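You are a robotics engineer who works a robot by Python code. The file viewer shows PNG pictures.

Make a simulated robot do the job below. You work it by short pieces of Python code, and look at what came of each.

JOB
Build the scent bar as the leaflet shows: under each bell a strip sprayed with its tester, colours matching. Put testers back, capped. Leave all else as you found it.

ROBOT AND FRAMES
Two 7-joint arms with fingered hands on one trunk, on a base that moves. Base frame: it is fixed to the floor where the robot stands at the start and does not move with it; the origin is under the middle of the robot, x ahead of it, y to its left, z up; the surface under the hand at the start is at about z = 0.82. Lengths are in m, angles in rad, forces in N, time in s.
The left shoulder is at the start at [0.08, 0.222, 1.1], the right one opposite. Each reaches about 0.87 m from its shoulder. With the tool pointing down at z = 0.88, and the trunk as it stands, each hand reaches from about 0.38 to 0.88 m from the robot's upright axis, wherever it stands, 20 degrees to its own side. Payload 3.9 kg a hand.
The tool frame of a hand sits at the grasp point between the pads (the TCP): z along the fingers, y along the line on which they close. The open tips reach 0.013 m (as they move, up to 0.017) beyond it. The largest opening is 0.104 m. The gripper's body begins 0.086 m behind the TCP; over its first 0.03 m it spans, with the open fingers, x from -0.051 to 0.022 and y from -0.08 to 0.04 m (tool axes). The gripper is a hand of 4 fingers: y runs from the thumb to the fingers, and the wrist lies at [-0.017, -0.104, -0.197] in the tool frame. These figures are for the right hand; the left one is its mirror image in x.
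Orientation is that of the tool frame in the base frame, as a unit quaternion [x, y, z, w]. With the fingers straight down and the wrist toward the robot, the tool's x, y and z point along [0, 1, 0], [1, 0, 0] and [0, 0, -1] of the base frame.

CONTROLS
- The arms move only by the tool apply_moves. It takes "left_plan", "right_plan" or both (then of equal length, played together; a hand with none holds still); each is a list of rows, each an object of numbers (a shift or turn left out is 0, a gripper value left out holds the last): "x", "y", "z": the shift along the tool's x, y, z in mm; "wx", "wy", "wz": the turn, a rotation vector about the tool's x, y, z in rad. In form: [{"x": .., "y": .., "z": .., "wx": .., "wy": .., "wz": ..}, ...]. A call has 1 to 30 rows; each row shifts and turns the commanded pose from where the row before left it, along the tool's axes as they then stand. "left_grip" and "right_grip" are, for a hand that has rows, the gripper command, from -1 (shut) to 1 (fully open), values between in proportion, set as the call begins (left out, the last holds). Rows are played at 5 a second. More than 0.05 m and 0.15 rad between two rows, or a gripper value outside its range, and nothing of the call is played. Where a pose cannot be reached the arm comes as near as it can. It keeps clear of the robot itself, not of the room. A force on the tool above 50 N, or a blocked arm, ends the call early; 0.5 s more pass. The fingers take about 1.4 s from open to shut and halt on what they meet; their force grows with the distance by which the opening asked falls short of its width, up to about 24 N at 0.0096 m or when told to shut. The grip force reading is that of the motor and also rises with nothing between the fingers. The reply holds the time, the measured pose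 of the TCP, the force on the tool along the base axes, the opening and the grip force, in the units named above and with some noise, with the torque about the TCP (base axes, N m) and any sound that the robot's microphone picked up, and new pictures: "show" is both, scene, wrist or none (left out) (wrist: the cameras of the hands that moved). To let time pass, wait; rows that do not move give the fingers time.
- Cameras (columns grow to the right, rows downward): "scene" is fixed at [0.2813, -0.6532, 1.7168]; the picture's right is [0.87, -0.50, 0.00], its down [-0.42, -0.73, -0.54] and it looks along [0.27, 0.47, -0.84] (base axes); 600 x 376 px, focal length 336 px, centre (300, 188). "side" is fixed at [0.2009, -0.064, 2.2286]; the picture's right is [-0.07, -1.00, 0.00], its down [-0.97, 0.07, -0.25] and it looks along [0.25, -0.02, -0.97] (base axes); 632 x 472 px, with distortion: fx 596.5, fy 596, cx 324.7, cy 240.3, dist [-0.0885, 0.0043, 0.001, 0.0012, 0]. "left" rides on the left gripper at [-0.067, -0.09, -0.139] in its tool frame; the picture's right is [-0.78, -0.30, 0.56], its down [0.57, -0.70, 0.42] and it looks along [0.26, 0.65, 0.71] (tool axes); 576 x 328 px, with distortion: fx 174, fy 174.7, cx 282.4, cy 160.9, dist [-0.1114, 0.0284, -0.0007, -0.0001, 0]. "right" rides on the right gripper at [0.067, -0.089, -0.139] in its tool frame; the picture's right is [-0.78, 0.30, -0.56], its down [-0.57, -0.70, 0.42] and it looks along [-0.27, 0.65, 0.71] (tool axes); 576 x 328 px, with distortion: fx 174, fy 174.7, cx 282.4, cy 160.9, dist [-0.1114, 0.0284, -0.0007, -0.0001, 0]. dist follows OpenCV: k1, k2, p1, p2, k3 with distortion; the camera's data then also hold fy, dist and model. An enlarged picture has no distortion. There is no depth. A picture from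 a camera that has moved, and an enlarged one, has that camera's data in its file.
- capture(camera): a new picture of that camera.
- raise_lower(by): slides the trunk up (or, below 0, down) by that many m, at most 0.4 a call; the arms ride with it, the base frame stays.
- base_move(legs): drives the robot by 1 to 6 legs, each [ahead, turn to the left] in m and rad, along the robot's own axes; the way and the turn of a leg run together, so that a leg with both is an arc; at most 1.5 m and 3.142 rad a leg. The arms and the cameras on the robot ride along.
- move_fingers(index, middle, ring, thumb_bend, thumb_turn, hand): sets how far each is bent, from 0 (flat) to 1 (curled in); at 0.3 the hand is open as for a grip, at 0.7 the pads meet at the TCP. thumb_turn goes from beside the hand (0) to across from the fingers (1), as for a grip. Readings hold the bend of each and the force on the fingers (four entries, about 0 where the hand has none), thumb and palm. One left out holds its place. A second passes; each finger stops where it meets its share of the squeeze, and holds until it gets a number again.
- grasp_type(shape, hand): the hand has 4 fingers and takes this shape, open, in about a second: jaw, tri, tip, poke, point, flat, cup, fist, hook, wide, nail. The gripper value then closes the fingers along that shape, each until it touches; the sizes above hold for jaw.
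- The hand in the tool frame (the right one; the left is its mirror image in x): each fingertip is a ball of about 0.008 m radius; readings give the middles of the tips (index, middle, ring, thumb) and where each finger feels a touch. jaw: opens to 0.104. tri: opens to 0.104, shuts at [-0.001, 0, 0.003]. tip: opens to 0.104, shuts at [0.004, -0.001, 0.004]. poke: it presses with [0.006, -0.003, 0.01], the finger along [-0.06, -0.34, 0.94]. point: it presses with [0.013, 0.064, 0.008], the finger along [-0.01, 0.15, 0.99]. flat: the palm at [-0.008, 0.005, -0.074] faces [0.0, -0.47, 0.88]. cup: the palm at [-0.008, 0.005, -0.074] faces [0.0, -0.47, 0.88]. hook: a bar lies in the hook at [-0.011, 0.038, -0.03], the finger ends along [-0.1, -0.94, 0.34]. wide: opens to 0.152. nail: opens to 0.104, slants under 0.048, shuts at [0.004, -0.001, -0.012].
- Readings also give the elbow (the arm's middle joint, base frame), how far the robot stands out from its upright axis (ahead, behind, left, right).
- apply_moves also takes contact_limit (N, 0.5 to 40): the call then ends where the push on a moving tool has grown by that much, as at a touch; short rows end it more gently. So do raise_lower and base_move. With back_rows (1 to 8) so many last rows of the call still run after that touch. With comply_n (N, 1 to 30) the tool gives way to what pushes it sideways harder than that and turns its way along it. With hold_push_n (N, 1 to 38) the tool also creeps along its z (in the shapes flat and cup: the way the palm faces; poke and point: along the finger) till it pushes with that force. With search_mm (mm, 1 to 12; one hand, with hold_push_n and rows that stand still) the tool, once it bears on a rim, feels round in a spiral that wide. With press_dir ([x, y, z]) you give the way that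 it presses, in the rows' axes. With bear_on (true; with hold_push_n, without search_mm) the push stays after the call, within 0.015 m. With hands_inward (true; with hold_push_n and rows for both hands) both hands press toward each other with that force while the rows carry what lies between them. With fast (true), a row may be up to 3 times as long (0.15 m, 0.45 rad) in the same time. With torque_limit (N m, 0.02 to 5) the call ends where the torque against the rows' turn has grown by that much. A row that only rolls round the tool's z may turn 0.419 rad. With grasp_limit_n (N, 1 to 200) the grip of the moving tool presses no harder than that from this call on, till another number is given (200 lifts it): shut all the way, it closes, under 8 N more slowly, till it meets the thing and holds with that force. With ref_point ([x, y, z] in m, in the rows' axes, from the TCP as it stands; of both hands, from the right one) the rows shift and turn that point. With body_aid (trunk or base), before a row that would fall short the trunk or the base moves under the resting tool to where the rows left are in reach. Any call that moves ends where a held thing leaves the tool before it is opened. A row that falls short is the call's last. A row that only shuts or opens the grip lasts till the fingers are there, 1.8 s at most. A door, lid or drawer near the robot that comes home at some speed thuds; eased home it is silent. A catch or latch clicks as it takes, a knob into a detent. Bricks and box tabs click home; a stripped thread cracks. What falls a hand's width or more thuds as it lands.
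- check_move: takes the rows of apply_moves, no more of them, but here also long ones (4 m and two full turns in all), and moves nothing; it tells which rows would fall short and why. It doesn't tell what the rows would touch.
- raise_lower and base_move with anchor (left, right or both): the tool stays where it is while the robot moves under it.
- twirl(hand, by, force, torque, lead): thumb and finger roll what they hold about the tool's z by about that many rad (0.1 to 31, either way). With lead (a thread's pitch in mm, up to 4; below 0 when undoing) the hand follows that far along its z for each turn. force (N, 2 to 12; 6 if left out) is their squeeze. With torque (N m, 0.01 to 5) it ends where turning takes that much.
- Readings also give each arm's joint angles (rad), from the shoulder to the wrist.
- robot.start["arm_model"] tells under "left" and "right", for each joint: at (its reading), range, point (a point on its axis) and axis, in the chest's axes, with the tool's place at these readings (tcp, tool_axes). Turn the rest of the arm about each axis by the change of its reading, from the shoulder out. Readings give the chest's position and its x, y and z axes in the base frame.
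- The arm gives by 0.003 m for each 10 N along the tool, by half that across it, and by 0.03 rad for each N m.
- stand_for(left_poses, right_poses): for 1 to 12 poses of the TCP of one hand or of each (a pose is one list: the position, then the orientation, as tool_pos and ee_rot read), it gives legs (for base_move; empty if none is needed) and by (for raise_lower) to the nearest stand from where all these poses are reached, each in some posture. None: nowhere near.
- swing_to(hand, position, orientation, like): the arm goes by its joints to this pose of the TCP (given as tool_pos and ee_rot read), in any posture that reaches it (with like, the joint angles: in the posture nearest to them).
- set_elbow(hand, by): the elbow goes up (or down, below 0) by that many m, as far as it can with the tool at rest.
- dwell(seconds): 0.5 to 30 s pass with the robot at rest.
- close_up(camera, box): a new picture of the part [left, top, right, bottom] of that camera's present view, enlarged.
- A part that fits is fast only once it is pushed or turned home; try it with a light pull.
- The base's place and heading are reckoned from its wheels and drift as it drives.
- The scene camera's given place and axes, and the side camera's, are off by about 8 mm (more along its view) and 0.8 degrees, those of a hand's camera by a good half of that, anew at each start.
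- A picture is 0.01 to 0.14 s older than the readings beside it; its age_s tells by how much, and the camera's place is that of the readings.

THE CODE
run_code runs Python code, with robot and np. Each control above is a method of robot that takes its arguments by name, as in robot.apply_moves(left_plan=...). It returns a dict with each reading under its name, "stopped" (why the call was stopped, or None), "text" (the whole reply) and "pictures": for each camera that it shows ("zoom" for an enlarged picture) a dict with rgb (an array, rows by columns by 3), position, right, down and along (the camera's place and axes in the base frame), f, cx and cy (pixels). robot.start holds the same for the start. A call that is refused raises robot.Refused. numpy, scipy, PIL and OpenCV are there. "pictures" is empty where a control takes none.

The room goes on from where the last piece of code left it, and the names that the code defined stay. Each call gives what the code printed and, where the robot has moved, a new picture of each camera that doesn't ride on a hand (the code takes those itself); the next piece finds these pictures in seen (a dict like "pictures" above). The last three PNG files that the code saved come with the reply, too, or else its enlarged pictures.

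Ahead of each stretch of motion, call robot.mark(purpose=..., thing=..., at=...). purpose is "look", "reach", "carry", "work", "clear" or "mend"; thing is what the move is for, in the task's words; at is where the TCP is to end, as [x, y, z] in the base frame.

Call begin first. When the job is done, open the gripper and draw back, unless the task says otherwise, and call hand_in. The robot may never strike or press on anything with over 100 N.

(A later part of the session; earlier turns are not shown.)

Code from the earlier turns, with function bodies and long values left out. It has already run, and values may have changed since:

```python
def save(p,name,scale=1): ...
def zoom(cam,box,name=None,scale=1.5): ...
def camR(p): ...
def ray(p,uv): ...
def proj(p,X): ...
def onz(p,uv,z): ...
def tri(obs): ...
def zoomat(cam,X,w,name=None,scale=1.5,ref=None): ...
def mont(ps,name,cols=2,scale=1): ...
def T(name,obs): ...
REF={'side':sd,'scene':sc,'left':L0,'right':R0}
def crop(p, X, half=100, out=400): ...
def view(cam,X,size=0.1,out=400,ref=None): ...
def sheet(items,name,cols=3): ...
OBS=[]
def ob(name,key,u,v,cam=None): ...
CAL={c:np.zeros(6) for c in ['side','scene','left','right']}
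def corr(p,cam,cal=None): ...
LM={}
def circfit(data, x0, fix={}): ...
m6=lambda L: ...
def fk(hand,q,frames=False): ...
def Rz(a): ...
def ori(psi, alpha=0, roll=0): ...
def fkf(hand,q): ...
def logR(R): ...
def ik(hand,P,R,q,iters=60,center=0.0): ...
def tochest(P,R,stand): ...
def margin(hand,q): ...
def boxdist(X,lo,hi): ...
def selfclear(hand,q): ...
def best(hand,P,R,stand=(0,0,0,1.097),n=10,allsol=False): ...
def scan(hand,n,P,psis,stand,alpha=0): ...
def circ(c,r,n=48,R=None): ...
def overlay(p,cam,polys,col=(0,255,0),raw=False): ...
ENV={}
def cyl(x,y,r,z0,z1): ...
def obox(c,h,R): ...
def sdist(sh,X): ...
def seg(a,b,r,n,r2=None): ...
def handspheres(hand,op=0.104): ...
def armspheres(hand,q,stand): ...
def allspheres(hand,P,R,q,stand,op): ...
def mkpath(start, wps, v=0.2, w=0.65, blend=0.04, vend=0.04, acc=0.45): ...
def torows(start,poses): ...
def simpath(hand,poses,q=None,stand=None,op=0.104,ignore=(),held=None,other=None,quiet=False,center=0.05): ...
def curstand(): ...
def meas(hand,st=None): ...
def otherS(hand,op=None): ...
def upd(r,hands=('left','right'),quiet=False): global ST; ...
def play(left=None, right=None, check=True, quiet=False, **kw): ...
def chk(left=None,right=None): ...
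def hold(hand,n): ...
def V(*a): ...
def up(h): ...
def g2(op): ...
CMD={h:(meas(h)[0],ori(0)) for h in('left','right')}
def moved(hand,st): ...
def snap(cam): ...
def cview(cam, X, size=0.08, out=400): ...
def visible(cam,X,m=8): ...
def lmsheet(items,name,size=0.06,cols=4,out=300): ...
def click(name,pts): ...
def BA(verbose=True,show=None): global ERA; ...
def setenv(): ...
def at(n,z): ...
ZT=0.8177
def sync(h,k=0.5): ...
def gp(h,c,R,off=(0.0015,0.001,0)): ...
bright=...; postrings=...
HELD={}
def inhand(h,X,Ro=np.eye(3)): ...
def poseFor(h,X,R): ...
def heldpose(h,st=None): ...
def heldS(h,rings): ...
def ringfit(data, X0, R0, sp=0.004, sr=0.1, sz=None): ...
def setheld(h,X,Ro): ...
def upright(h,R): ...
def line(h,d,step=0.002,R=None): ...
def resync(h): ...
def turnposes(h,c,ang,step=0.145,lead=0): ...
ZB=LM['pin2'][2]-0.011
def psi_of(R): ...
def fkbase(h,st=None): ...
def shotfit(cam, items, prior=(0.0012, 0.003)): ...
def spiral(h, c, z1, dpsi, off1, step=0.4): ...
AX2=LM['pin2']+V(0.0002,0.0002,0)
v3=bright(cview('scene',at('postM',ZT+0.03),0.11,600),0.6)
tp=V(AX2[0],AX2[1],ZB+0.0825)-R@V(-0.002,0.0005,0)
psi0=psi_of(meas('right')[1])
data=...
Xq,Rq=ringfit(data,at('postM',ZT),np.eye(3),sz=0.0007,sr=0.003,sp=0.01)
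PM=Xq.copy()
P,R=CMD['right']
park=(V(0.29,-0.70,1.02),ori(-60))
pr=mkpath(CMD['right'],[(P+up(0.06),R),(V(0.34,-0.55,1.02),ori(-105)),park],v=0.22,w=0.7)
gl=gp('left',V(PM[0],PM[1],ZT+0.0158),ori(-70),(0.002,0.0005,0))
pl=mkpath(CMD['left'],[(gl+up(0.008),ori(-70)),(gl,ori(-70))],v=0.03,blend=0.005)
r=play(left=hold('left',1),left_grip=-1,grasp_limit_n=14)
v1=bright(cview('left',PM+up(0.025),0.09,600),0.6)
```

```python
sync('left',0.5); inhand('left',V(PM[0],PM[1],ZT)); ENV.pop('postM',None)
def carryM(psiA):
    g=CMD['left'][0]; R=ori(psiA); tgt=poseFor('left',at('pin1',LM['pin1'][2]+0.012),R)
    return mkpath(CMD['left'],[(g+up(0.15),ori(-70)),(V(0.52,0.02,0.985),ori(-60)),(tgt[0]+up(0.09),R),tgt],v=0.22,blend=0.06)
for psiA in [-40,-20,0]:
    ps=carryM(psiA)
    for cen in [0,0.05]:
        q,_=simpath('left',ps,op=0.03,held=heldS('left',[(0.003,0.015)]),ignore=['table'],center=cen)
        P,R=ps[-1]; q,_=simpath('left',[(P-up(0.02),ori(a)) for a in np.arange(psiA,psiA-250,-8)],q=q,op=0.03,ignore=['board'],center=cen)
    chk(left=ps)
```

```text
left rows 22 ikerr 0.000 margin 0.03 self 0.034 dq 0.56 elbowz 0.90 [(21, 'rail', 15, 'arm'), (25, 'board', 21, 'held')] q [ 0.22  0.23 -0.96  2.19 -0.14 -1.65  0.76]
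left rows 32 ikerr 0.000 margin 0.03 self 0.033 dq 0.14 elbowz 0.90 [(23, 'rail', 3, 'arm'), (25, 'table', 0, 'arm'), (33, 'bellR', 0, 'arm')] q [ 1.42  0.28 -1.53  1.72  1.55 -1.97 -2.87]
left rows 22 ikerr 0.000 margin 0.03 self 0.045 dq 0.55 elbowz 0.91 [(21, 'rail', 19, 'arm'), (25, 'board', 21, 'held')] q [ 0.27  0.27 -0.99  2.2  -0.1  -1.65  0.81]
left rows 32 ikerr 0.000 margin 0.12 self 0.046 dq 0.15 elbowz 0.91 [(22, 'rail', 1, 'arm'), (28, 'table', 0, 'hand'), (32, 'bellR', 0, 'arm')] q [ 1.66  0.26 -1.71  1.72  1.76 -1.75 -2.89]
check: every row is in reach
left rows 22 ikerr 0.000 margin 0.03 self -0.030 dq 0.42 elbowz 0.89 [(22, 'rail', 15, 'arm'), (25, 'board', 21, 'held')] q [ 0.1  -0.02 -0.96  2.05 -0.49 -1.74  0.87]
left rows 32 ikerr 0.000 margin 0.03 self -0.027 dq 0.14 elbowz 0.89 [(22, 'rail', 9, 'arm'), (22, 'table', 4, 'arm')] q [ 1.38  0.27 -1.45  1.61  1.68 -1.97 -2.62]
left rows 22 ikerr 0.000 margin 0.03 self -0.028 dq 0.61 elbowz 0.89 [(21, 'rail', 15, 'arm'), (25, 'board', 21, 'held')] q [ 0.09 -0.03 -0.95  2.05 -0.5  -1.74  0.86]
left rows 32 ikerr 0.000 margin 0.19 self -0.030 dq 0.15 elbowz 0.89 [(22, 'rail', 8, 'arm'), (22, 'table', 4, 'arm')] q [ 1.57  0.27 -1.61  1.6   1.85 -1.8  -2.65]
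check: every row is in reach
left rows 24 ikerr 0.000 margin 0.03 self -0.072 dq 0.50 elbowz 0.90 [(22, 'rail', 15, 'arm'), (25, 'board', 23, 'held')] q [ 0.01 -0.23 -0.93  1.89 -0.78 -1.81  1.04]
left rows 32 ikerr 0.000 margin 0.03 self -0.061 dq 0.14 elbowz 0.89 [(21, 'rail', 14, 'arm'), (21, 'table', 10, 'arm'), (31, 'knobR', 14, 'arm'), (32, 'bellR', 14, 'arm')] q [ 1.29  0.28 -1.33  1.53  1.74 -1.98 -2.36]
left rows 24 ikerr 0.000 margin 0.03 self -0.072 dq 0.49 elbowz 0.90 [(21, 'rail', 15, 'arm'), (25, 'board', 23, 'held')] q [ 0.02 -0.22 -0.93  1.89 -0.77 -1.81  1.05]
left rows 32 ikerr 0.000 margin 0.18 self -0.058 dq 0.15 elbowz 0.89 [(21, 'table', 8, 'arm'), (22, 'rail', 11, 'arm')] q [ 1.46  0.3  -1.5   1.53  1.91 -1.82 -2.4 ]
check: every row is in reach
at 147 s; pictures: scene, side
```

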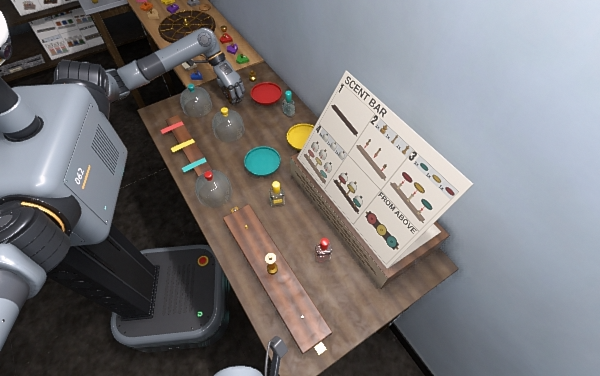

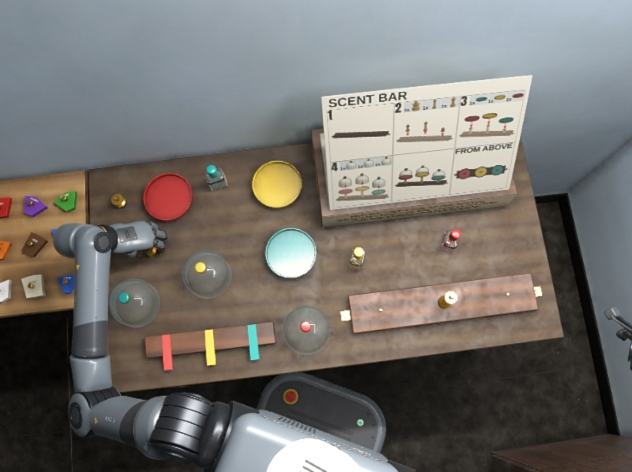

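```python
def elbowto(hand,q,P,R,zt,stand=None):
    stand=stand or curstand(); Pc,Rc=tochest(P,R,stand); q=np.array(q,float)
    for it in range(200):
        p,r,pts,axs=fkf(hand,q); e=zt-stand[3]-pts[3][2]
        if abs(e)<0.003: break
        J=np.vstack([np.cross(axs,p-pts).T,axs.T]); n=np.linalg.svd(J)[2][-1]; g=np.cross(axs[:3],pts[3]-pts[:3])[:,2]@n[:3]
        q2,err=ik(hand,Pc,Rc,q+n*np.sign(g*e)*0.03,10)
        if err>1e-3: break
        q=q2
    return q
g=CMD['left'][0]; mid=(V(0.53,0.05,0.975),ori(-75))
ps1=mkpath(CMD['left'],[(g+up(0.15),ori(-70)),mid],v=0.22,blend=0.07)
q,_=simpath('left',ps1,op=0.03,held=heldS('left',[(0.003,0.015)]),ignore=['table'],center=0)
print('elbow at mid',armspheres('left',q,curstand())[0][3])
for ez in [1.1,1.17]:
  q1=elbowto('left',q,*mid,ez); print(ez,np.round(q1,2))
  for psiA in [-40,-10]:
    R=ori(psiA); tgt=poseFor('left',at('pin1',LM['pin1'][2]+0.012),R)
    ps2=mkpath(mid,[(tgt[0]+up(0.09),R),tgt],v=0.22,blend=0.06)
    q2,_=simpath('left',ps2,q=q1,op=0.03,held=heldS('left',[(0.003,0.015)]),ignore=['table','board'],center=0)
    q3,_=simpath('left',[(tgt[0]-up(0.02),ori(a)) for a in np.arange(psiA,psiA-250,-8)],q=q2,op=0.03,ignore=['board','table'],center=0)
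    q3,_=simpath('left',[(tgt[0]-up(0.02),ori(a)) for a in np.arange(psiA-248,psiA,8)],q=q3,op=0.05,ignore=['board','table'],center=0)
```

```text
left rows 13 ikerr 0.000 margin 0.21 self 0.153 dq 0.12 elbowz 1.00 [] q [ 0.07  1.02  0.1   2.3   1.38 -1.42 -0.21]
elbow at mid [0.2915 0.3856 1.0319]
1.1 [ 0.03  1.29  0.05  2.31  1.53 -1.18 -0.19]
left rows 11 ikerr 0.000 margin 0.03 self 0.034 dq 0.55 elbowz 0.90 [(21, 'rail', 5, 'arm')] q [ 0.22  0.23 -0.96  2.19 -0.14 -1.65  0.76]
left rows 32 ikerr 0.000 margin 0.03 self 0.033 dq 0.14 elbowz 0.90 [(23, 'rail', 3, 'arm'), (33, 'bellR', 0, 'arm')] q [ 1.42  0.28 -1.53  1.72  1.55 -1.97 -2.87]
left rows 31 ikerr 0.000 margin 0.03 self 0.093 dq 0.22 elbowz 1.01 [] q [ 0.7   0.69 -1.29  2.27  0.24 -1.41  1.2 ]
left rows 13 ikerr 0.000 margin 0.03 self -0.059 dq 0.55 elbowz 0.90 [(25, 'rail', 3, 'arm')] q [ 0.06 -0.12 -0.95  1.97 -0.64 -1.78  0.96]
left rows 32 ikerr 0.000 margin 0.03 self -0.038 dq 0.14 elbowz 0.89 [(21, 'rail', 11, 'arm')] q [ 1.34  0.27 -1.39  1.57  1.72 -1.98 -2.49]
left rows 31 ikerr 0.000 margin 0.03 self 0.089 dq 0.21 elbowz 0.97 [(29, 'knobR', 30, 'arm')] q [ 0.62  0.44 -1.27  2.14  0.07 -1.82  1.55]
1.17 [ 0.03  1.53 -0.01  2.3   1.67 -0.97 -0.2 ]
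left rows 11 ikerr 0.000 margin 0.03 self 0.034 dq 0.79 elbowz 0.90 [(21, 'rail', 5, 'arm')] q [ 0.22  0.23 -0.96  2.19 -0.14 -1.65  0.76]
left rows 32 ikerr 0.000 margin 0.03 self 0.033 dq 0.14 elbowz 0.90 [(23, 'rail', 3, 'arm'), (33, 'bellR', 0, 'arm')] q [ 1.42  0.28 -1.53  1.72  1.55 -1.97 -2.87]
left rows 31 ikerr 0.000 margin 0.03 self 0.093 dq 0.22 elbowz 1.01 [] q [ 0.7   0.69 -1.29  2.27  0.24 -1.41  1.2 ]
left rows 13 ikerr 0.000 margin 0.03 self -0.059 dq 0.80 elbowz 0.90 [(25, 'rail', 3, 'arm')] q [ 0.06 -0.12 -0.95  1.97 -0.64 -1.78  0.96]
left rows 32 ikerr 0.000 margin 0.03 self -0.038 dq 0.14 elbowz 0.89 [(21, 'rail', 11, 'arm')] q [ 1.34  0.27 -1.39  1.57  1.72 -1.98 -2.49]
left rows 31 ikerr 0.000 margin 0.03 self 0.089 dq 0.21 elbowz 0.97 [(29, 'knobR', 30, 'arm')] q [ 0.62  0.44 -1.27  2.14  0.07 -1.82  1.55]
at 147 s; pictures: none, as the robot has not moved
```

```python
st=curstand(); st=(st[0],st[1],st[2],st[3]+0.12)
s0=(CMD['left'][0]+up(0.12),CMD['left'][1])
for psiM,psiA in [(-80,-40),(-100,-40),(-90,-10),(-100,-70)]:
    R=ori(psiA); tgt=poseFor('left',at('pin1',LM['pin1'][2]+0.012),R)
    ps=mkpath(s0,[(V(0.56,0.15,0.975),ori(psiM)),(V(0.48,-0.08,0.97),ori(psiM)),(tgt[0]+up(0.08),R),tgt],v=0.22,blend=0.07)
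    print(psiM,psiA)
    q2,_=simpath('left',ps,stand=st,op=0.03,held=heldS('left',[(0.003,0.015)]),ignore=['table','board'],center=0)
    q3,_=simpath('left',[(tgt[0]-up(0.02),ori(a)) for a in np.arange(psiA,psiA-250,-8)],stand=st,q=q2,op=0.03,ignore=['board','table'],center=0)
    q3,_=simpath('left',[(tgt[0]-up(0.02),ori(a)) for a in np.arange(psiA-248,psiA,8)],stand=st,q=q3,op=0.05,ignore=['board','table'],center=0)
```

```text
-80 -40
left rows 20 ikerr 0.000 margin 0.26 self 0.003 dq 0.20 elbowz 1.01 [] q [ 0.01  0.21 -0.96  1.93 -0.29 -1.27  0.73]
left rows 32 ikerr 0.000 margin 0.04 self 0.005 dq 0.16 elbowz 1.01 [] q [ 1.21  0.14 -1.66  1.47  1.3  -1.84 -2.96]
left rows 31 ikerr 0.000 margin 0.04 self 0.036 dq 0.17 elbowz 1.02 [] q [ 0.08  0.32 -1.01  1.92 -0.16 -1.17  0.71]
-100 -40
left rows 22 ikerr 0.000 margin 0.27 self 0.001 dq 0.18 elbowz 1.01 [] q [ 0.01  0.2  -0.96  1.93 -0.3  -1.27  0.73]
left rows 32 ikerr 0.000 margin 0.04 self 0.003 dq 0.16 elbowz 1.01 [] q [ 1.2   0.14 -1.66  1.47  1.3  -1.85 -2.96]
left rows 31 ikerr 0.000 margin 0.04 self 0.034 dq 0.17 elbowz 1.02 [] q [ 0.08  0.32 -1.    1.92 -0.17 -1.17  0.7 ]
-90 -10
left rows 25 ikerr 0.000 margin 0.26 self -0.040 dq 0.17 elbowz 1.01 [] q [ 0.    0.04 -0.99  1.77 -0.58 -1.51  1.19]
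left rows 32 ikerr 0.000 margin 0.17 self -0.040 dq 0.17 elbowz 1.01 [] q [ 1.17  0.12 -1.53  1.3   1.5  -1.84 -2.63]
left rows 31 ikerr 0.000 margin 0.17 self -0.012 dq 0.19 elbowz 1.01 [] q [ 0.06  0.15 -1.04  1.79 -0.47 -1.42  1.18]
-100 -70
left rows 18 ikerr 0.000 margin 0.29 self 0.048 dq 0.23 elbowz 1.02 [] q [ 0.08  0.33 -0.88  2.01  0.16 -1.15  0.18]
left rows 32 ikerr 0.081 margin 0.03 self 0.043 dq 0.36 elbowz 1.02 [] q [ 2.04 -0.11 -2.35  1.75  1.72 -1.02 -2.97]
left rows 31 ikerr 0.081 margin 0.03 self 0.043 dq 0.52 elbowz 1.23 [] q [ 2.09 -0.06 -2.54  1.94  2.83  0.62 -0.13]
at 147 s; pictures: none, as the robot has not moved
```

```python
R=ori(-40); tgt=poseFor('left',at('pin1',LM['pin1'][2]+0.012),R)
robot.mark(purpose='carry',thing='middle post to the left stud',at=tgt[0].tolist())
def trunk(by):
    r=robot.raise_lower(by=by)
    for h in CMD: CMD[h]=(CMD[h][0]+up(by),CMD[h][1])
    return upd(r)
r=trunk(0.12)
ps=mkpath(CMD['left'],[(V(0.55,0.15,0.975),ori(-80)),(V(0.46,-0.08,0.97),ori(-70)),(tgt[0]+up(0.08),R),tgt],v=0.22,blend=0.07)
simpath('left',ps,op=0.03,held=heldS('left',[(0.003,0.015)]),ignore=['table','board'],center=0)
r=play(left=ps); print(r['left_fingertips'])
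snap('left'); X,Ro=heldpose('left'); P,R=meas('left')
v1=bright(cview('left',X+up(0.006),0.055,600),0.6); v2=bright(cview('left',X+up(0.05),0.055,600),0.5)
mont([overlay(v1,'left',postrings(X,0.067,Ro)+[circ(LM['pin1'],0.003)]),overlay(v2,'left',postrings(X,0.067,Ro))],'a.png',2)
LM['topL']=at('pin2',ZB+0.092); snap('scene'); snap('side')
lmsheet([(n,'left') for n in ['topL','pin3','capR','capY','screwL','screwR','tabLa','tabLb']]+[('topL','scene'),('topL','side')],'b.png')
```

```text
t 148.9 stopped: None {'left_touch': [[-0.0058, 0.011, 0.0037], [0.0082, 0.0127, 0.0029], None, [0.0021, -0.0146, 0.0021]]}
  left [0.5452 0.341  0.9526] dcmd [ 0.6  0.  -1. ] [-0.   0.1  0. ] F [0.5, 0.1, -2.0] T [0.01, 0.04, 0.01] op 0.0183 gf 14.2 ff [8.6, 4.9, 0.0, 0.1, 12.4, 0.0] 
     q [-0.346, 0.798, 0.581, 1.803, 1.47, -1.524, -1.063] elbow [0.1762, 0.4025, 1.1157] chestz 1.2977
  right [ 0.2871 -0.6991  1.1413] dcmd [-2.9  0.9  1.3] [-0.2 -0.2 -0.1] F [0.5, 0.0, 0.6] T [-0.02, -0.02, 0.0] op 0.0553 gf 0.0 ff [0.0, 0.1, 0.0, 0.0, 0.0, 0.0] 
     q [1.873, 1.906, -2.014, 1.606, -1.726, 0.925, -2.361] elbow [-0.0957, -0.4958, 1.4022] chestz 1.2977
left rows 19 ikerr 0.000 margin 0.20 self 0.002 dq 0.21 elbowz 1.01 [] q [ 0.01  0.21 -0.97  1.94 -0.29 -1.28  0.74]
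t 153.2 stopped: None {'left_touch': [[-0.0062, 0.0113, 0.0028], [0.0095, 0.0129, 0.0036], None, [0.0001, -0.0147, 0.0018]], "left joints allow a turn about the tool's z of": [4.363, -0.698]}
  left [ 0.3659 -0.1999  0.8753] dcmd [-1.8 -0.7 -1. ] [ 0.2  0.2 -0.3] F [0.1, 0.1, -1.4] T [-0.01, -0.02, 0.02] op 0.0183 gf 14.0 ff [9.0, 5.2, 0.0, 0.1, 12.8, 0.0] 
     q [0.037, 0.232, -0.984, 1.939, -0.276, -1.281, 0.761] elbow [0.198, 0.2031, 1.0117] chestz 1.2982
[[-0.0085, 0.0143, 0.0041], [0.0108, 0.0165, 0.0033], [0.0296, 0.01, 0.0011], [-0.0015, -0.0201, 0.0028]]
at 153 s; pictures: scene, side, a.png, b.png
```

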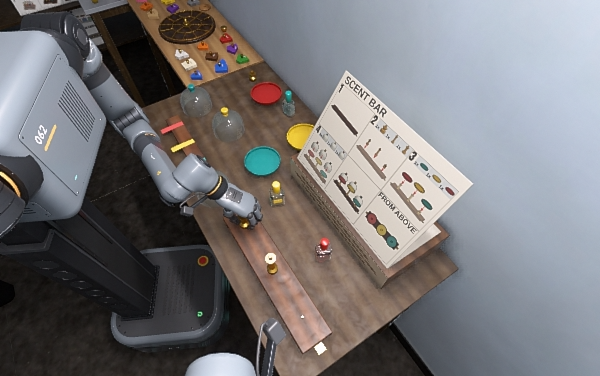

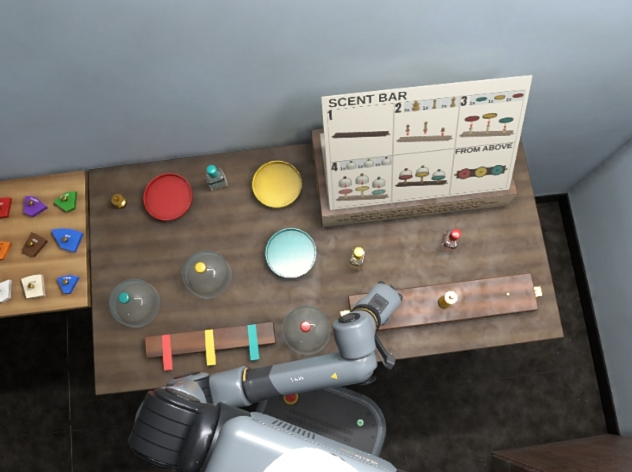

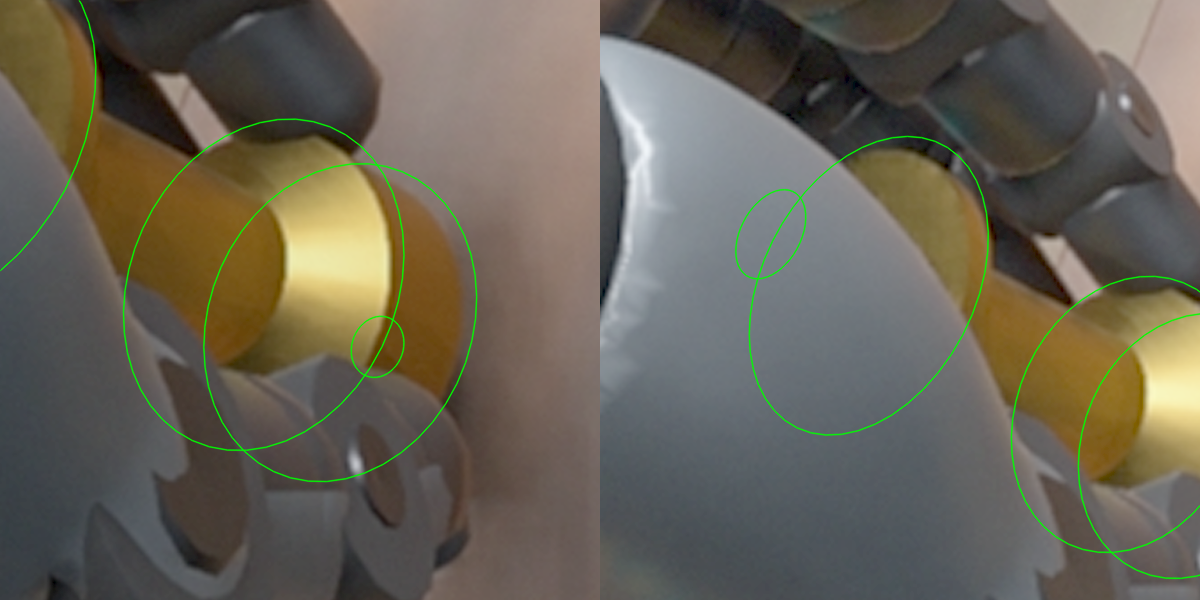

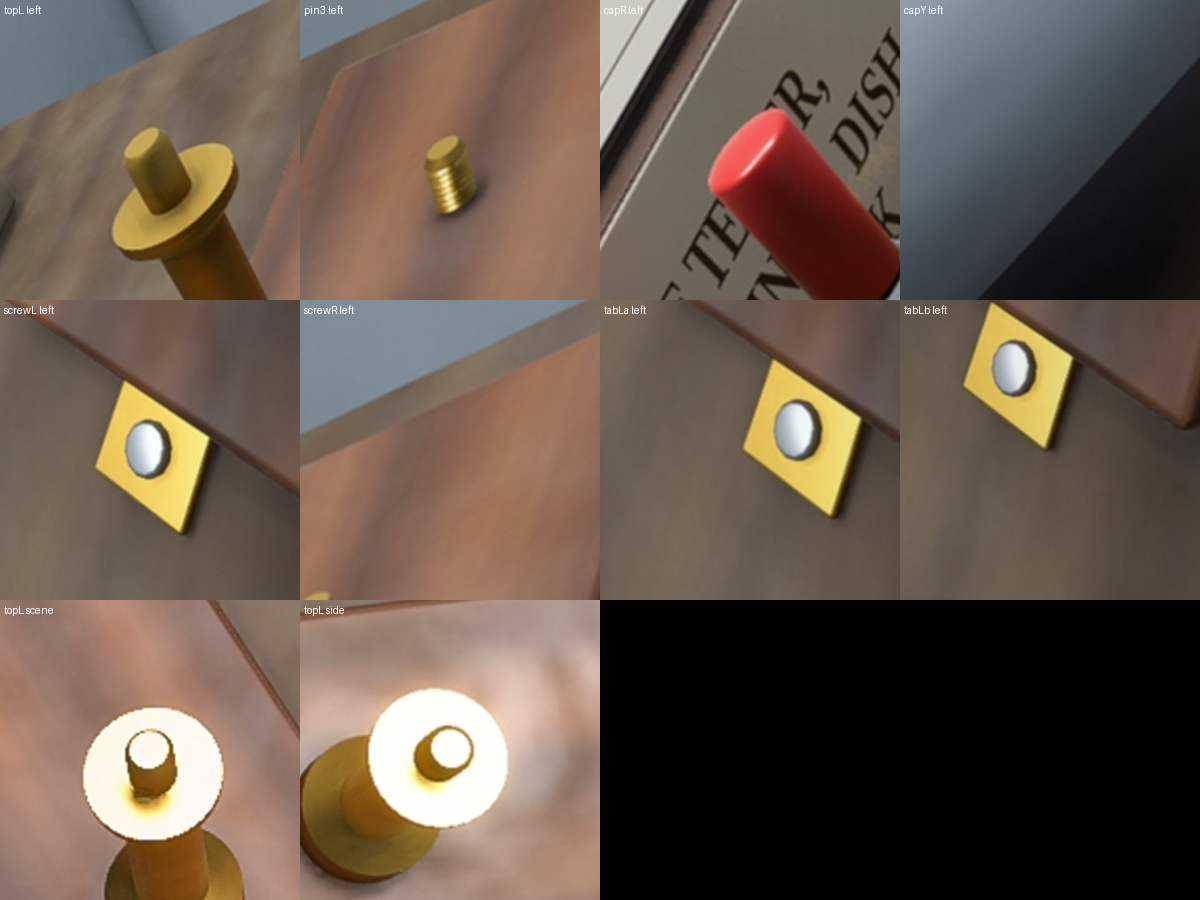

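```python
click('b.png',[(143,143),(443,149),(747,151),(147,449),(743,449),(1046,450),(149,748),(451,748)])
BA(show=['pin1','pin2','pin3','topL'])
v3=bright(cview('scene',X+up(0.015),0.08,600),0.7)
mont([overlay(v3,'scene',postrings(X,0.067,Ro)+[circ(LM['pin1'],0.003)])],'a.png',1)
```

```text
side [-3.2  5.2  9.3] [-0.21 -0.3  -0.97] +- [2.3 3.4 1.4]
scene [  6.8   0.4 -11. ] [ 0.62 -0.16 -0.93] +- [1.8 1.5 1.3]
left [-1.  -1.1 -5. ] [ 0.27 -0.   -0.01] +- [0.7 0.7 0.9]
right [-2.5  6.3 -9.9] [0.03 0.14 0.05] +- [0.6 0.6 0.7]
pin1 [ 0.3693 -0.1982  0.849 ] +- [0.4 0.4 0.9]
pin2 [ 0.3791 -0.3479  0.8489] +- [0.4 0.5 0.9]
pin3 [ 0.389  -0.4974  0.849 ] +- [0.5 0.5 0.9]
topL [ 0.3791 -0.3479  0.931 ] +- [0.5 0.5 0.9]
era [ 0.0002 -0.0009  0.0135] rms mm 0.32 bad [('bLb', 'scene', 1.1), ('tabLb', 'scene', 0.9), ('bRa', 'right', 1.2)] shots [0.0008 0.0006 0.0007 0.0003 0.001  0.0004]
at 153 s; pictures: a.png
```

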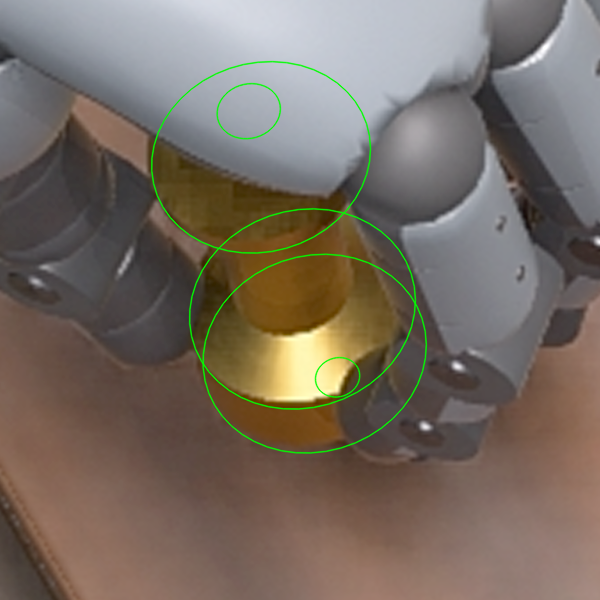

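```python
ZB=0.839; ZT=0.8187; setenv()
sid=REF['left']['sid']; cal=shotfit('left',[(LM[o[0]],o[2],o[3]) for o in OBS if o[1]=='left' and o[2].get('sid')==sid])
old=CAL['left'].copy(); CAL['left']=cal
data=[(v1,'left',.013,.015,[(391,270),(378,200),(345,155),(290,133),(382,335),(220,148)]),(v1,'left',0,.015,[(463,310),(450,240),(456,370)]),
      (v2,'left',.055,.014,[(290,149),(340,172),(368,240),(362,305)]),
      (v3,'scene',.013,.015,[(290,402),(235,388),(335,395)]),(v3,'scene',0,.015,[(300,447),(240,425)]),(v3,'scene',.055,.014,[(147,160),(170,215),(215,238)])]
Xq,Rq=ringfit(data,X,Ro,sz=0.002,sr=0.05); print(Xq-LM['pin1'])
mont([overlay(v1,'left',postrings(Xq,0.067,Rq)),overlay(v2,'left',postrings(Xq,0.067,Rq)),overlay(v3,'scene',postrings(Xq,0.067,Rq))],'a.png',3)
CAL['left']=old
P,R=meas('left'); print('in hand',R.T@(Xq-P),R.T@Rq[:,2])
```

```text
shot [ 0.2  0.1 -0. ] [0.03 0.03 0.01] rms 0.12
shift mm [ 0.1  1.1 -0. ] +- [0.2 0.2 0.2] axis lean deg [0.3 0.4] +- [0.3 0.2] rms mm 0.24
[-0.0021  0.0005  0.0104]
in hand [ 0.0026 -0.0004  0.016 ] [ 0.009  -0.0048 -0.9999]
at 153 s; pictures: a.png
```

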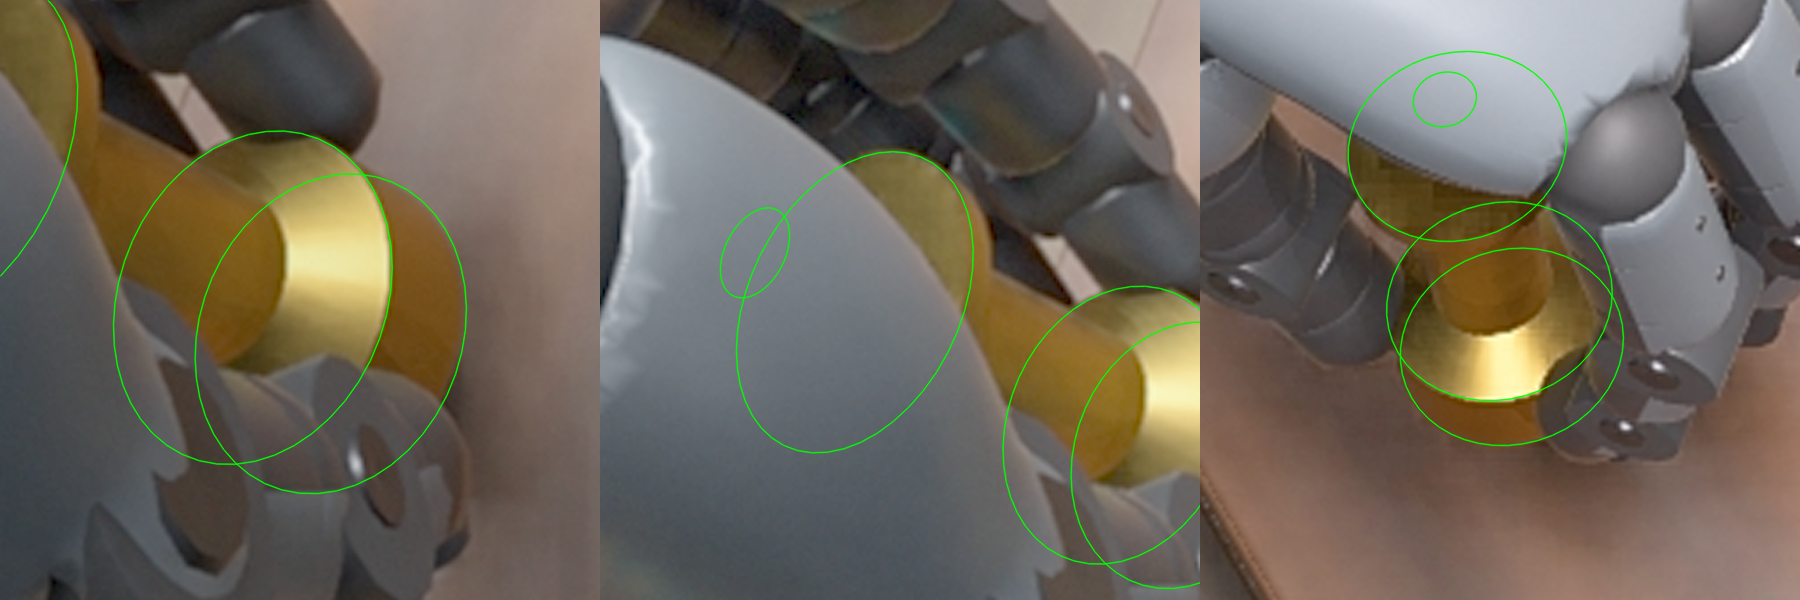

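```python
setheld('left',Xq,Rq); sync('left',0.6)
d=LM['pin1']-Xq; P,R=CMD['left']
ps=[(P+V(d[0]*.6,d[1]*.6,-0.002),R),(P+V(d[0],d[1],-0.005),R)]+[(P+V(d[0],d[1],-0.005-0.002*k),R) for k in range(1,9)]
r=play(left=ps,contact_limit=5)
if r['stopped']: CMD['left']=(V(*CMD['left'][0][:2],meas('left')[0][2]),CMD['left'][1])
print('held',heldpose('left')[0]-LM['pin1'])
```

```text
t 155.5 stopped: None {'left_touch': [[-0.0067, 0.0113, 0.0028], [0.0087, 0.0122, 0.0035], None, [0.0013, -0.0151, 0.0024]], "left joints allow a turn about the tool's z of": [4.363, -0.698]}
  left [ 0.3687 -0.2006  0.8575] dcmd [-0.  -0.5  2.8] [0.1 0.1 0.2] F [-1.0, 0.0, 2.7] T [0.0, -0.01, -0.03] op 0.0178 gf 14.2 ff [8.6, 6.2, 0.0, 0.0, 13.9, 0.1] 
     q [0.03, 0.232, -0.984, 1.887, -0.29, -1.23, 0.782] elbow [0.1931, 0.205, 1.0127] chestz 1.2977
held [ 0.0007 -0.0002 -0.0074]
at 156 s; pictures: scene, side
```

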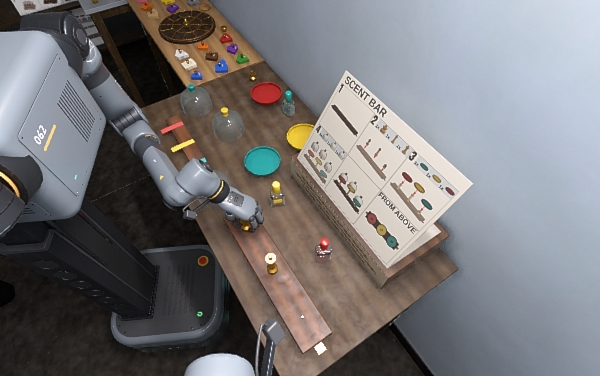

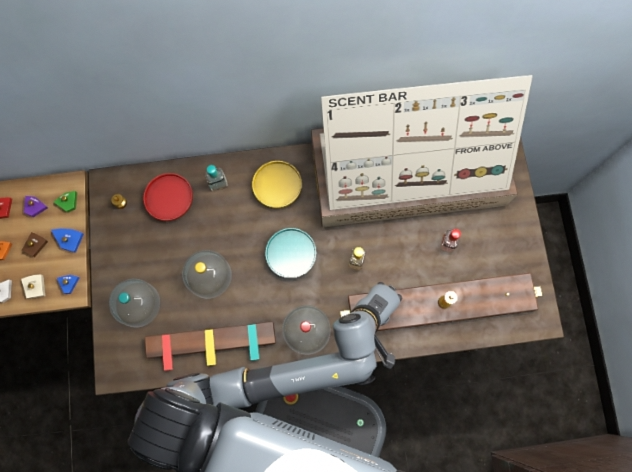

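```python
P,R=CMD['left']; AX1=P+R@HELD['left'][0]; print(AX1-LM['pin1'])
ps=turnposes('left',AX1,4.1,step=0.145)
simpath('left',ps,op=0.03,ignore=['board','table'],center=0)
robot.mark(purpose='work',thing='screw the middle post onto its stud',at=ps[-1][0].tolist())
psi0=psi_of(R)
r=play(left=ps,hold_push_n=3,torque_limit=0.15); print('turned',(psi0-psi_of(meas('left')[1]))%360,r['left_fingertips'])
print('held',heldpose('left')[0]-LM['pin1'])
```

```text
[ 0.0007  0.0002 -0.0102]
left rows 29 ikerr 0.000 margin 0.15 self 0.028 dq 0.17 elbowz 1.02 [] q [ 1.19  0.13 -1.6   1.38  1.39 -1.85 -2.84]
t 161.8 stopped: None {'left_touch': [[-0.0058, 0.0104, 0.0039], [0.0089, 0.0129, 0.0034], None, [0.001, -0.0144, 0.0015]], "left joints allow a turn about the tool's z of": [0.349, -4.887]}
  left [ 0.3729 -0.1979  0.857 ] dcmd [ 0.2 -0.2  2.3] [ 0.2 -0.   0.3] F [-0.8, -0.2, 1.0] T [-0.01, -0.02, 0.04] op 0.0176 gf 13.5 ff [8.3, 7.5, 0.1, 0.0, 13.8, 0.0] 
     q [1.15, 0.127, -1.566, 1.379, 1.346, -1.887, -2.836] elbow [0.3864, 0.0247, 1.1763] chestz 1.2976
turned 234.59030986981216 [[-0.0085, 0.0143, 0.0041], [0.0108, 0.0165, 0.0033], [0.0296, 0.01, 0.0011], [-0.0009, -0.0196, 0.003]]
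held [ 0.001   0.0001 -0.0079]
at 162 s; pictures: scene, side
```

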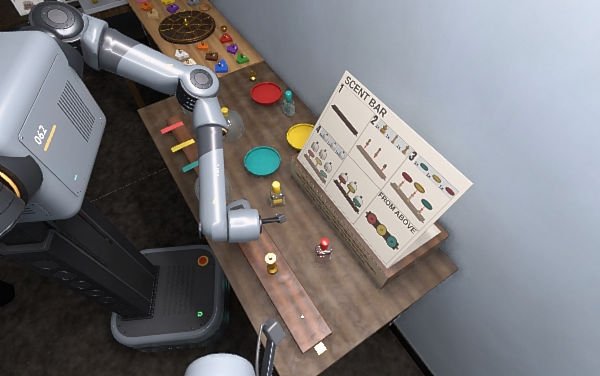

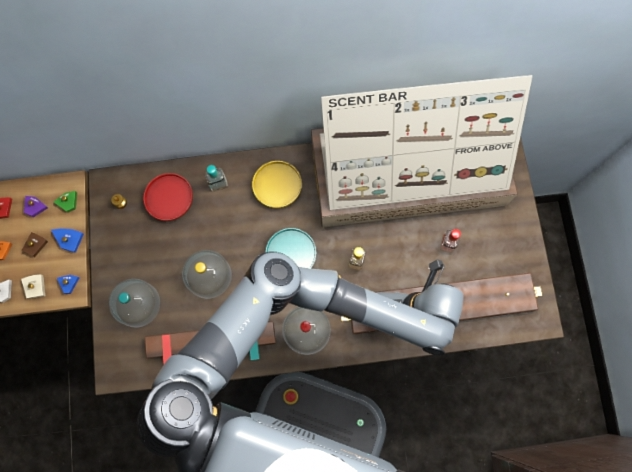

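```python
def stroke(h,ax,z,ang=4.1,off=None,tl=0.15,op=0.043,lim=14):
    off=off if off is not None else ((0.0025,-0.0003,0) if h=='left' else (-0.0025,0.0003,0))
    ps=hold(h,2)+spiral(h,ax,z,np.degrees(ang),off,step=0.36)
    q,inf=simpath(h,ps,op=op,ignore=['board','table'],center=0,other=otherS(h),quiet=True)
    if inf['near'] and inf['near'][0][0]<8: print('NEAR',inf); return None
    r=play(**{h:ps+ps[-1:],h+'_grip':g2(op)},fast=True)
    if r is None or r['stopped']: return r
    r=play(**{h:hold(h,1),h+'_grip':-1},grasp_limit_n=lim,quiet=True); print('   grip F',r[h+'_ft_force'],r[h+'_fingertips'])
    psi0=psi_of(meas(h)[1])
    r=play(**{h:turnposes(h,ax,ang,step=0.145,lead=0.00125)},torque_limit=tl); print('   turned',(psi0-psi_of(meas(h)[1]))%360,r[h+'_fingertips'])
    if r['stopped']: CMD[h]=meas(h)
    return r
CMD['left']=(V(*CMD['left'][0][:2],meas('left')[0][2]-0.0005),CMD['left'][1])
r=stroke('left',AX1,0.8568)
```

```text
t 166.7 stopped: None {"left joints allow a turn about the tool's z of": [4.363, -0.873]}
  left [ 0.3691 -0.2011  0.8565] dcmd [ 0.4 -1.1 -0.3] [-0.2  0.1  0.5] F [-0.6, 0.2, 0.0] T [-0.03, 0.0, 0.04] op 0.0402 gf 0.1 ff [0.0, 0.0, 0.1, 0.0, 0.0, 0.0] 
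     q [0.148, 0.344, -1.08, 1.897, -0.222, -1.241, 0.941] elbow [0.2339, 0.2179, 1.0211] chestz 1.2983
   grip F [-1.3, -0.4, -0.6] [[-0.0073, 0.0149, 0.0036], [0.0107, 0.0182, 0.0045], [0.0302, 0.0112, 0.0], [0.0001, -0.0211, 0.0031]]
t 174.3 stopped: None {'left_touch': [[-0.0048, 0.0107, 0.0036], [0.01, 0.0129, 0.0036], None, [0.002, -0.0145, 0.0024]], "left joints allow a turn about the tool's z of": [0.349, -5.236]}
  left [ 0.374  -0.1993  0.8533] dcmd [ 1.4 -1.5 -2.7] [ 0.2  0.2 -0. ] F [-3.4, 2.6, 0.0] T [0.04, 0.05, 0.02] op 0.0169 gf 14.1 ff [7.0, 7.9, 0.0, 0.1, 13.2, 0.0] 
     q [1.258, 0.12, -1.669, 1.372, 1.478, -1.791, -2.831] elbow [0.3928, 0.0124, 1.2014] chestz 1.2976
   turned 235.3550032874903 [[-0.0073, 0.0149, 0.0036], [0.0107, 0.0182, 0.0045], [0.03, 0.0098, -0.0001], [0.0007, -0.0186, 0.0033]]
at 174 s; pictures: scene, side
```

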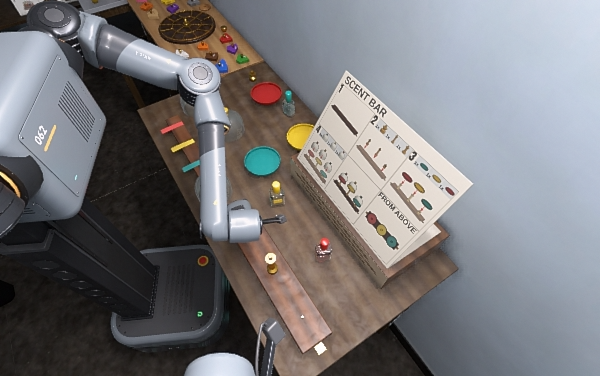

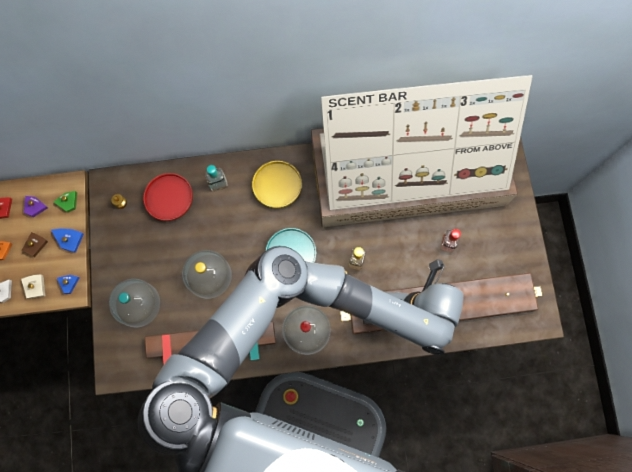

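```python
for k in range(3):
    r=stroke('left',AX1+V(-0.0003,0.0002,0),0.8568)
    if r is None or r['stopped']: break
```

```text
t 179.4 stopped: None {"left joints allow a turn about the tool's z of": [4.363, -1.047]}
  left [ 0.3697 -0.1997  0.8567] dcmd [ 1.3  0.1 -0.1] [0.1 0.  0.3] F [-1.0, -0.1, -0.5] T [-0.01, -0.02, 0.0] op 0.0423 gf 0.1 ff [0.0, 0.0, 0.0, 0.0, 0.0, 0.0] 
     q [0.223, 0.4, -1.138, 1.915, -0.176, -1.26, 1.018] elbow [0.2598, 0.2262, 1.0321] chestz 1.298
   grip F [-0.7, -0.2, 0.2] [[-0.0077, 0.0151, 0.005], [0.0109, 0.0179, 0.0035], [0.0301, 0.0106, -0.0003], [-0.0002, -0.022, 0.003]]
t 187.5 stopped: None {'left_touch': [[-0.0052, 0.0107, 0.0036], [0.0099, 0.0128, 0.0028], None, [0.0016, -0.0149, 0.0016]], "left joints allow a turn about the tool's z of": [0.349, -5.236]}
  left [ 0.3739 -0.1982  0.8554] dcmd [ 1.6 -0.6 -0.6] [0.  0.3 0.6] F [-1.1, 0.2, -1.9] T [0.04, 0.03, 0.05] op 0.0184 gf 14.0 ff [8.0, 5.5, 0.1, 0.0, 12.3, 0.1] 
     q [1.281, 0.124, -1.689, 1.379, 1.508, -1.768, -2.82] elbow [0.3932, 0.0142, 1.2105] chestz 1.2985
   turned 234.42190287503433 [[-0.0082, 0.0141, 0.0044], [0.0109, 0.0179, 0.0035], [0.03, 0.009, 0.0001], [-0.0001, -0.0205, 0.0028]]
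t 192.7 stopped: None {"left joints allow a turn about the tool's z of": [4.363, -1.047]}
  left [ 0.3708 -0.2004  0.8586] dcmd [ 2.4 -0.6  1.8] [0.  0.  0.3] F [0.4, 0.6, -0.6] T [-0.01, -0.01, 0.0] op 0.0436 gf 0.0 ff [0.1, 0.0, 0.0, 0.1, 0.0, 0.0] 
     q [0.271, 0.436, -1.171, 1.927, -0.145, -1.265, 1.065] elbow [0.2747, 0.2224, 1.0366] chestz 1.2978
   grip F [-0.3, -0.4, 0.9] [[-0.0077, 0.0161, 0.0037], [0.0112, 0.0167, 0.0042], [0.0292, 0.012, -0.0003], [0.0002, -0.0243, 0.0029]]
t 200.5 stopped: None {'left_touch': [[-0.0059, 0.0101, 0.008], [0.0091, 0.0113, 0.0073], None, [0.0015, -0.0172, 0.0077]], "left joints allow a turn about the tool's z of": [0.349, -5.236]}
  left [ 0.3723 -0.1967  0.8605] dcmd [0.  0.9 4.5] [0.  0.5 0.1] F [-4.5, 4.1, 7.3] T [0.02, 0.04, 0.0] op 0.0183 gf 5.2 ff [3.7, 4.9, 0.0, 0.0, 4.1, 0.1] 
     q [1.309, 0.134, -1.7, 1.4, 1.541, -1.756, -2.82] elbow [0.3987, 0.014, 1.218] chestz 1.2986
   turned 234.9838791101875 [[-0.0085, 0.0126, 0.0036], [0.0107, 0.0151, 0.0032], [0.0294, 0.0085, 0.0001], [0.0, -0.0211, 0.003]]
t 205.6 stopped: None {"left joints allow a turn about the tool's z of": [4.363, -1.222]}
  left [ 0.3694 -0.2007  0.8596] dcmd [ 1.  -0.9  2.8] [0.1 0.2 0.3] F [-1.0, 0.1, 0.8] T [0.01, -0.02, 0.0] op 0.0433 gf 0.1 ff [0.0, 0.1, 0.0, 0.0, 0.0, 0.1] 
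     q [0.309, 0.463, -1.204, 1.936, -0.124, -1.267, 1.11] elbow [0.2878, 0.2238, 1.043] chestz 1.2974
   grip F [-0.9, 0.5, 2.3] [[-0.0085, 0.0154, 0.0036], [0.0108, 0.0166, 0.004], [0.0301, 0.0112, -0.0003], [0.0002, -0.0208, 0.0034]]
t 211.9 stopped: stopped in row 20 (left hand): the torque grew by the amount asked; the commanded pose is now the measured one {'left_touch': [[-0.0061, 0.0113, 0.0081], [0.0067, 0.0113, 0.0121], None, [-0.001, -0.0101, 0.0062]], "left joints allow a turn about the tool's z of": [1.745, -4.014], 'stopped in row 20 (left hand)': 'the torque grew by the amount asked; the commanded pose is now the measured one'}
  left [ 0.3683 -0.2004  0.8622] dcmd [-4.  -2.8  6.2] [-0.2  0.9 78. ] F [-2.8, -2.8, 0.9] T [-0.05, 0.01, 0.01] op 0.0175 gf 5.9 ff [2.9, 4.0, 0.1, 0.0, 2.9, 0.1] 
     q [1.159, 0.347, -1.438, 1.358, 1.876, -1.459, -1.895] elbow [0.4232, 0.0759, 1.1986] chestz 1.2962
   turned 157.0499139301165 [[-0.0072, 0.0152, 0.0029], [0.0115, 0.014, 0.0039], [0.0297, 0.0108, 0.0005], [-0.001, -0.0148, 0.0018]]
at 212 s; pictures: scene, side
```

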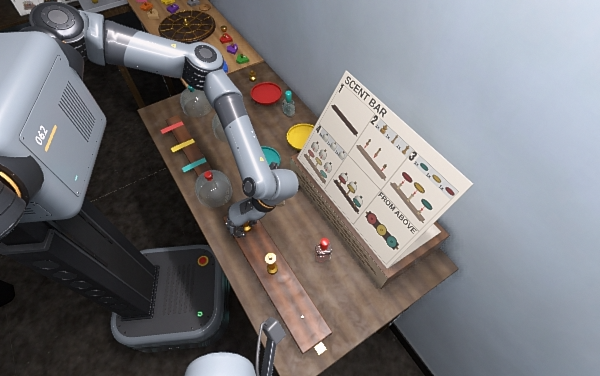

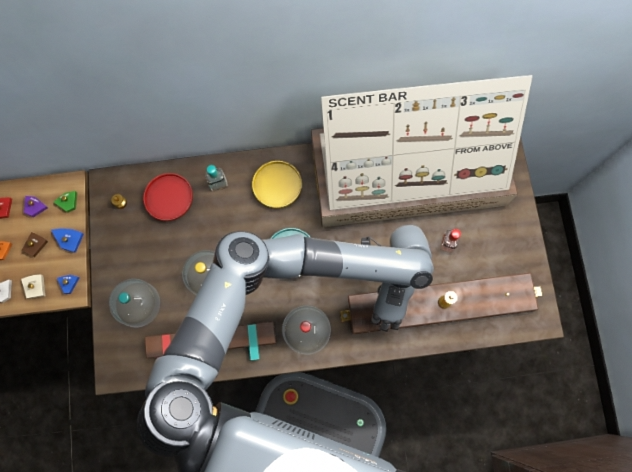

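```python
R=ori(psi_of(CMD['left'][1])+20); tp=V(AX1[0]-0.0003,AX1[1],0.8552)-R@V(0.0025,-0.0003,0)
r=play(left=hold('left',2)+mkpath(CMD['left'],[(tp,R)],v=0.05,w=0.6),left_grip=g2(0.044))
e=meas('left')[0]-tp
if np.abs(e).max()>0.0016: sync('left',1); r=play(left=mkpath(CMD['left'],[(tp,R)],v=0.03))
r=play(left=hold('left',1),left_grip=-1,grasp_limit_n=14); print(r['left_fingertips'])
psi0=psi_of(meas('left')[1])
r=play(left=turnposes('left',AX1,1.8,step=0.08,lead=0.00125),torque_limit=0.15); print('turned',(psi0-psi_of(meas('left')[1]))%360,r['left_fingertips'])
if r['stopped']: CMD['left']=meas('left')
```

```text
t 215.4 stopped: None {"left joints allow a turn about the tool's z of": [2.094, -3.665]}
  left [ 0.3711 -0.1954  0.8561] dcmd [1.8 0.  0.9] [0.2 0.  0.1] F [0.0, -0.6, -0.2] T [0.0, 0.0, -0.01] op 0.0437 gf 0.1 ff [0.1, 0.0, 0.1, 0.0, 0.0, 0.1] 
     q [1.089, 0.461, -1.408, 1.47, 1.854, -1.281, -1.616] elbow [0.4282, 0.1127, 1.1882] chestz 1.2962
t 215.9 stopped: None {"left joints allow a turn about the tool's z of": [2.094, -3.665]}
  left [ 0.3689 -0.1945  0.8538] dcmd [-0.4  0.9 -1.4] [0.2 0.  0.1] F [0.6, -0.7, -0.8] T [0.03, -0.05, 0.01] op 0.0437 gf 0.1 ff [0.0, 0.0, 0.0, 0.0, 0.1, 0.1] 
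     q [1.087, 0.463, -1.41, 1.475, 1.85, -1.278, -1.614] elbow [0.4271, 0.1175, 1.1869] chestz 1.2962
t 217.2 stopped: None {'left_mean force': [-0.27, 0.05, 0.11], 'left_touch': [[-0.004, 0.0118, 0.005], None, None, [-0.0004, -0.0152, 0.0035]], 'right_mean force': [0.03, 0.06, 0.14], "left joints allow a turn about the tool's z of": [2.094, -3.665]}
  left [ 0.3684 -0.1946  0.854 ] dcmd [-0.9  0.8 -1.2] [ 0.2  0.  -0. ] F [-0.4, 1.1, 0.7] T [0.03, 0.01, 0.01] op 0.0222 gf 7.4 ff [1.9, 0.2, 0.0, 0.1, 0.4, 0.0] 
     q [1.087, 0.461, -1.41, 1.473, 1.852, -1.278, -1.614] elbow [0.4271, 0.1175, 1.1869] chestz 1.2962
[[-0.0084, 0.0166, 0.0047], [0.0114, 0.0203, 0.0033], [0.0302, 0.0121, -0.0004], [-0.0005, -0.0237, 0.0034]]
t 219.4 stopped: stopped in row 5 (left hand): the torque grew by the amount asked; the commanded pose is now the measured one {'left_touch': [[-0.0052, 0.0104, 0.0033], [0.0097, 0.014, 0.0026], None, [-0.0001, -0.0131, 0.0013]], "left joints allow a turn about the tool's z of": [1.745, -4.014], 'stopped in row 5 (left hand)': 'the torque grew by the amount asked; the commanded pose is now the measured one'}
  left [ 0.3703 -0.1923  0.8533] dcmd [-2.3  5.5 -1.5] [ 0.  -0.  83.5] F [-0.2, 2.4, 0.1] T [-0.01, 0.04, 0.16] op 0.0194 gf 14.0 ff [6.0, 7.8, 0.0, 0.0, 13.9, 0.1] 
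     q [1.138, 0.351, -1.442, 1.351, 1.855, -1.461, -1.895] elbow [0.4194, 0.0796, 1.1903] chestz 1.2959
turned 19.672751745321307 [[-0.0084, 0.0145, 0.0038], [0.0106, 0.0194, 0.0042], [0.0298, 0.0115, 0.0], [-0.0012, -0.0186, 0.0024]]
at 219 s; pictures: scene, side
```

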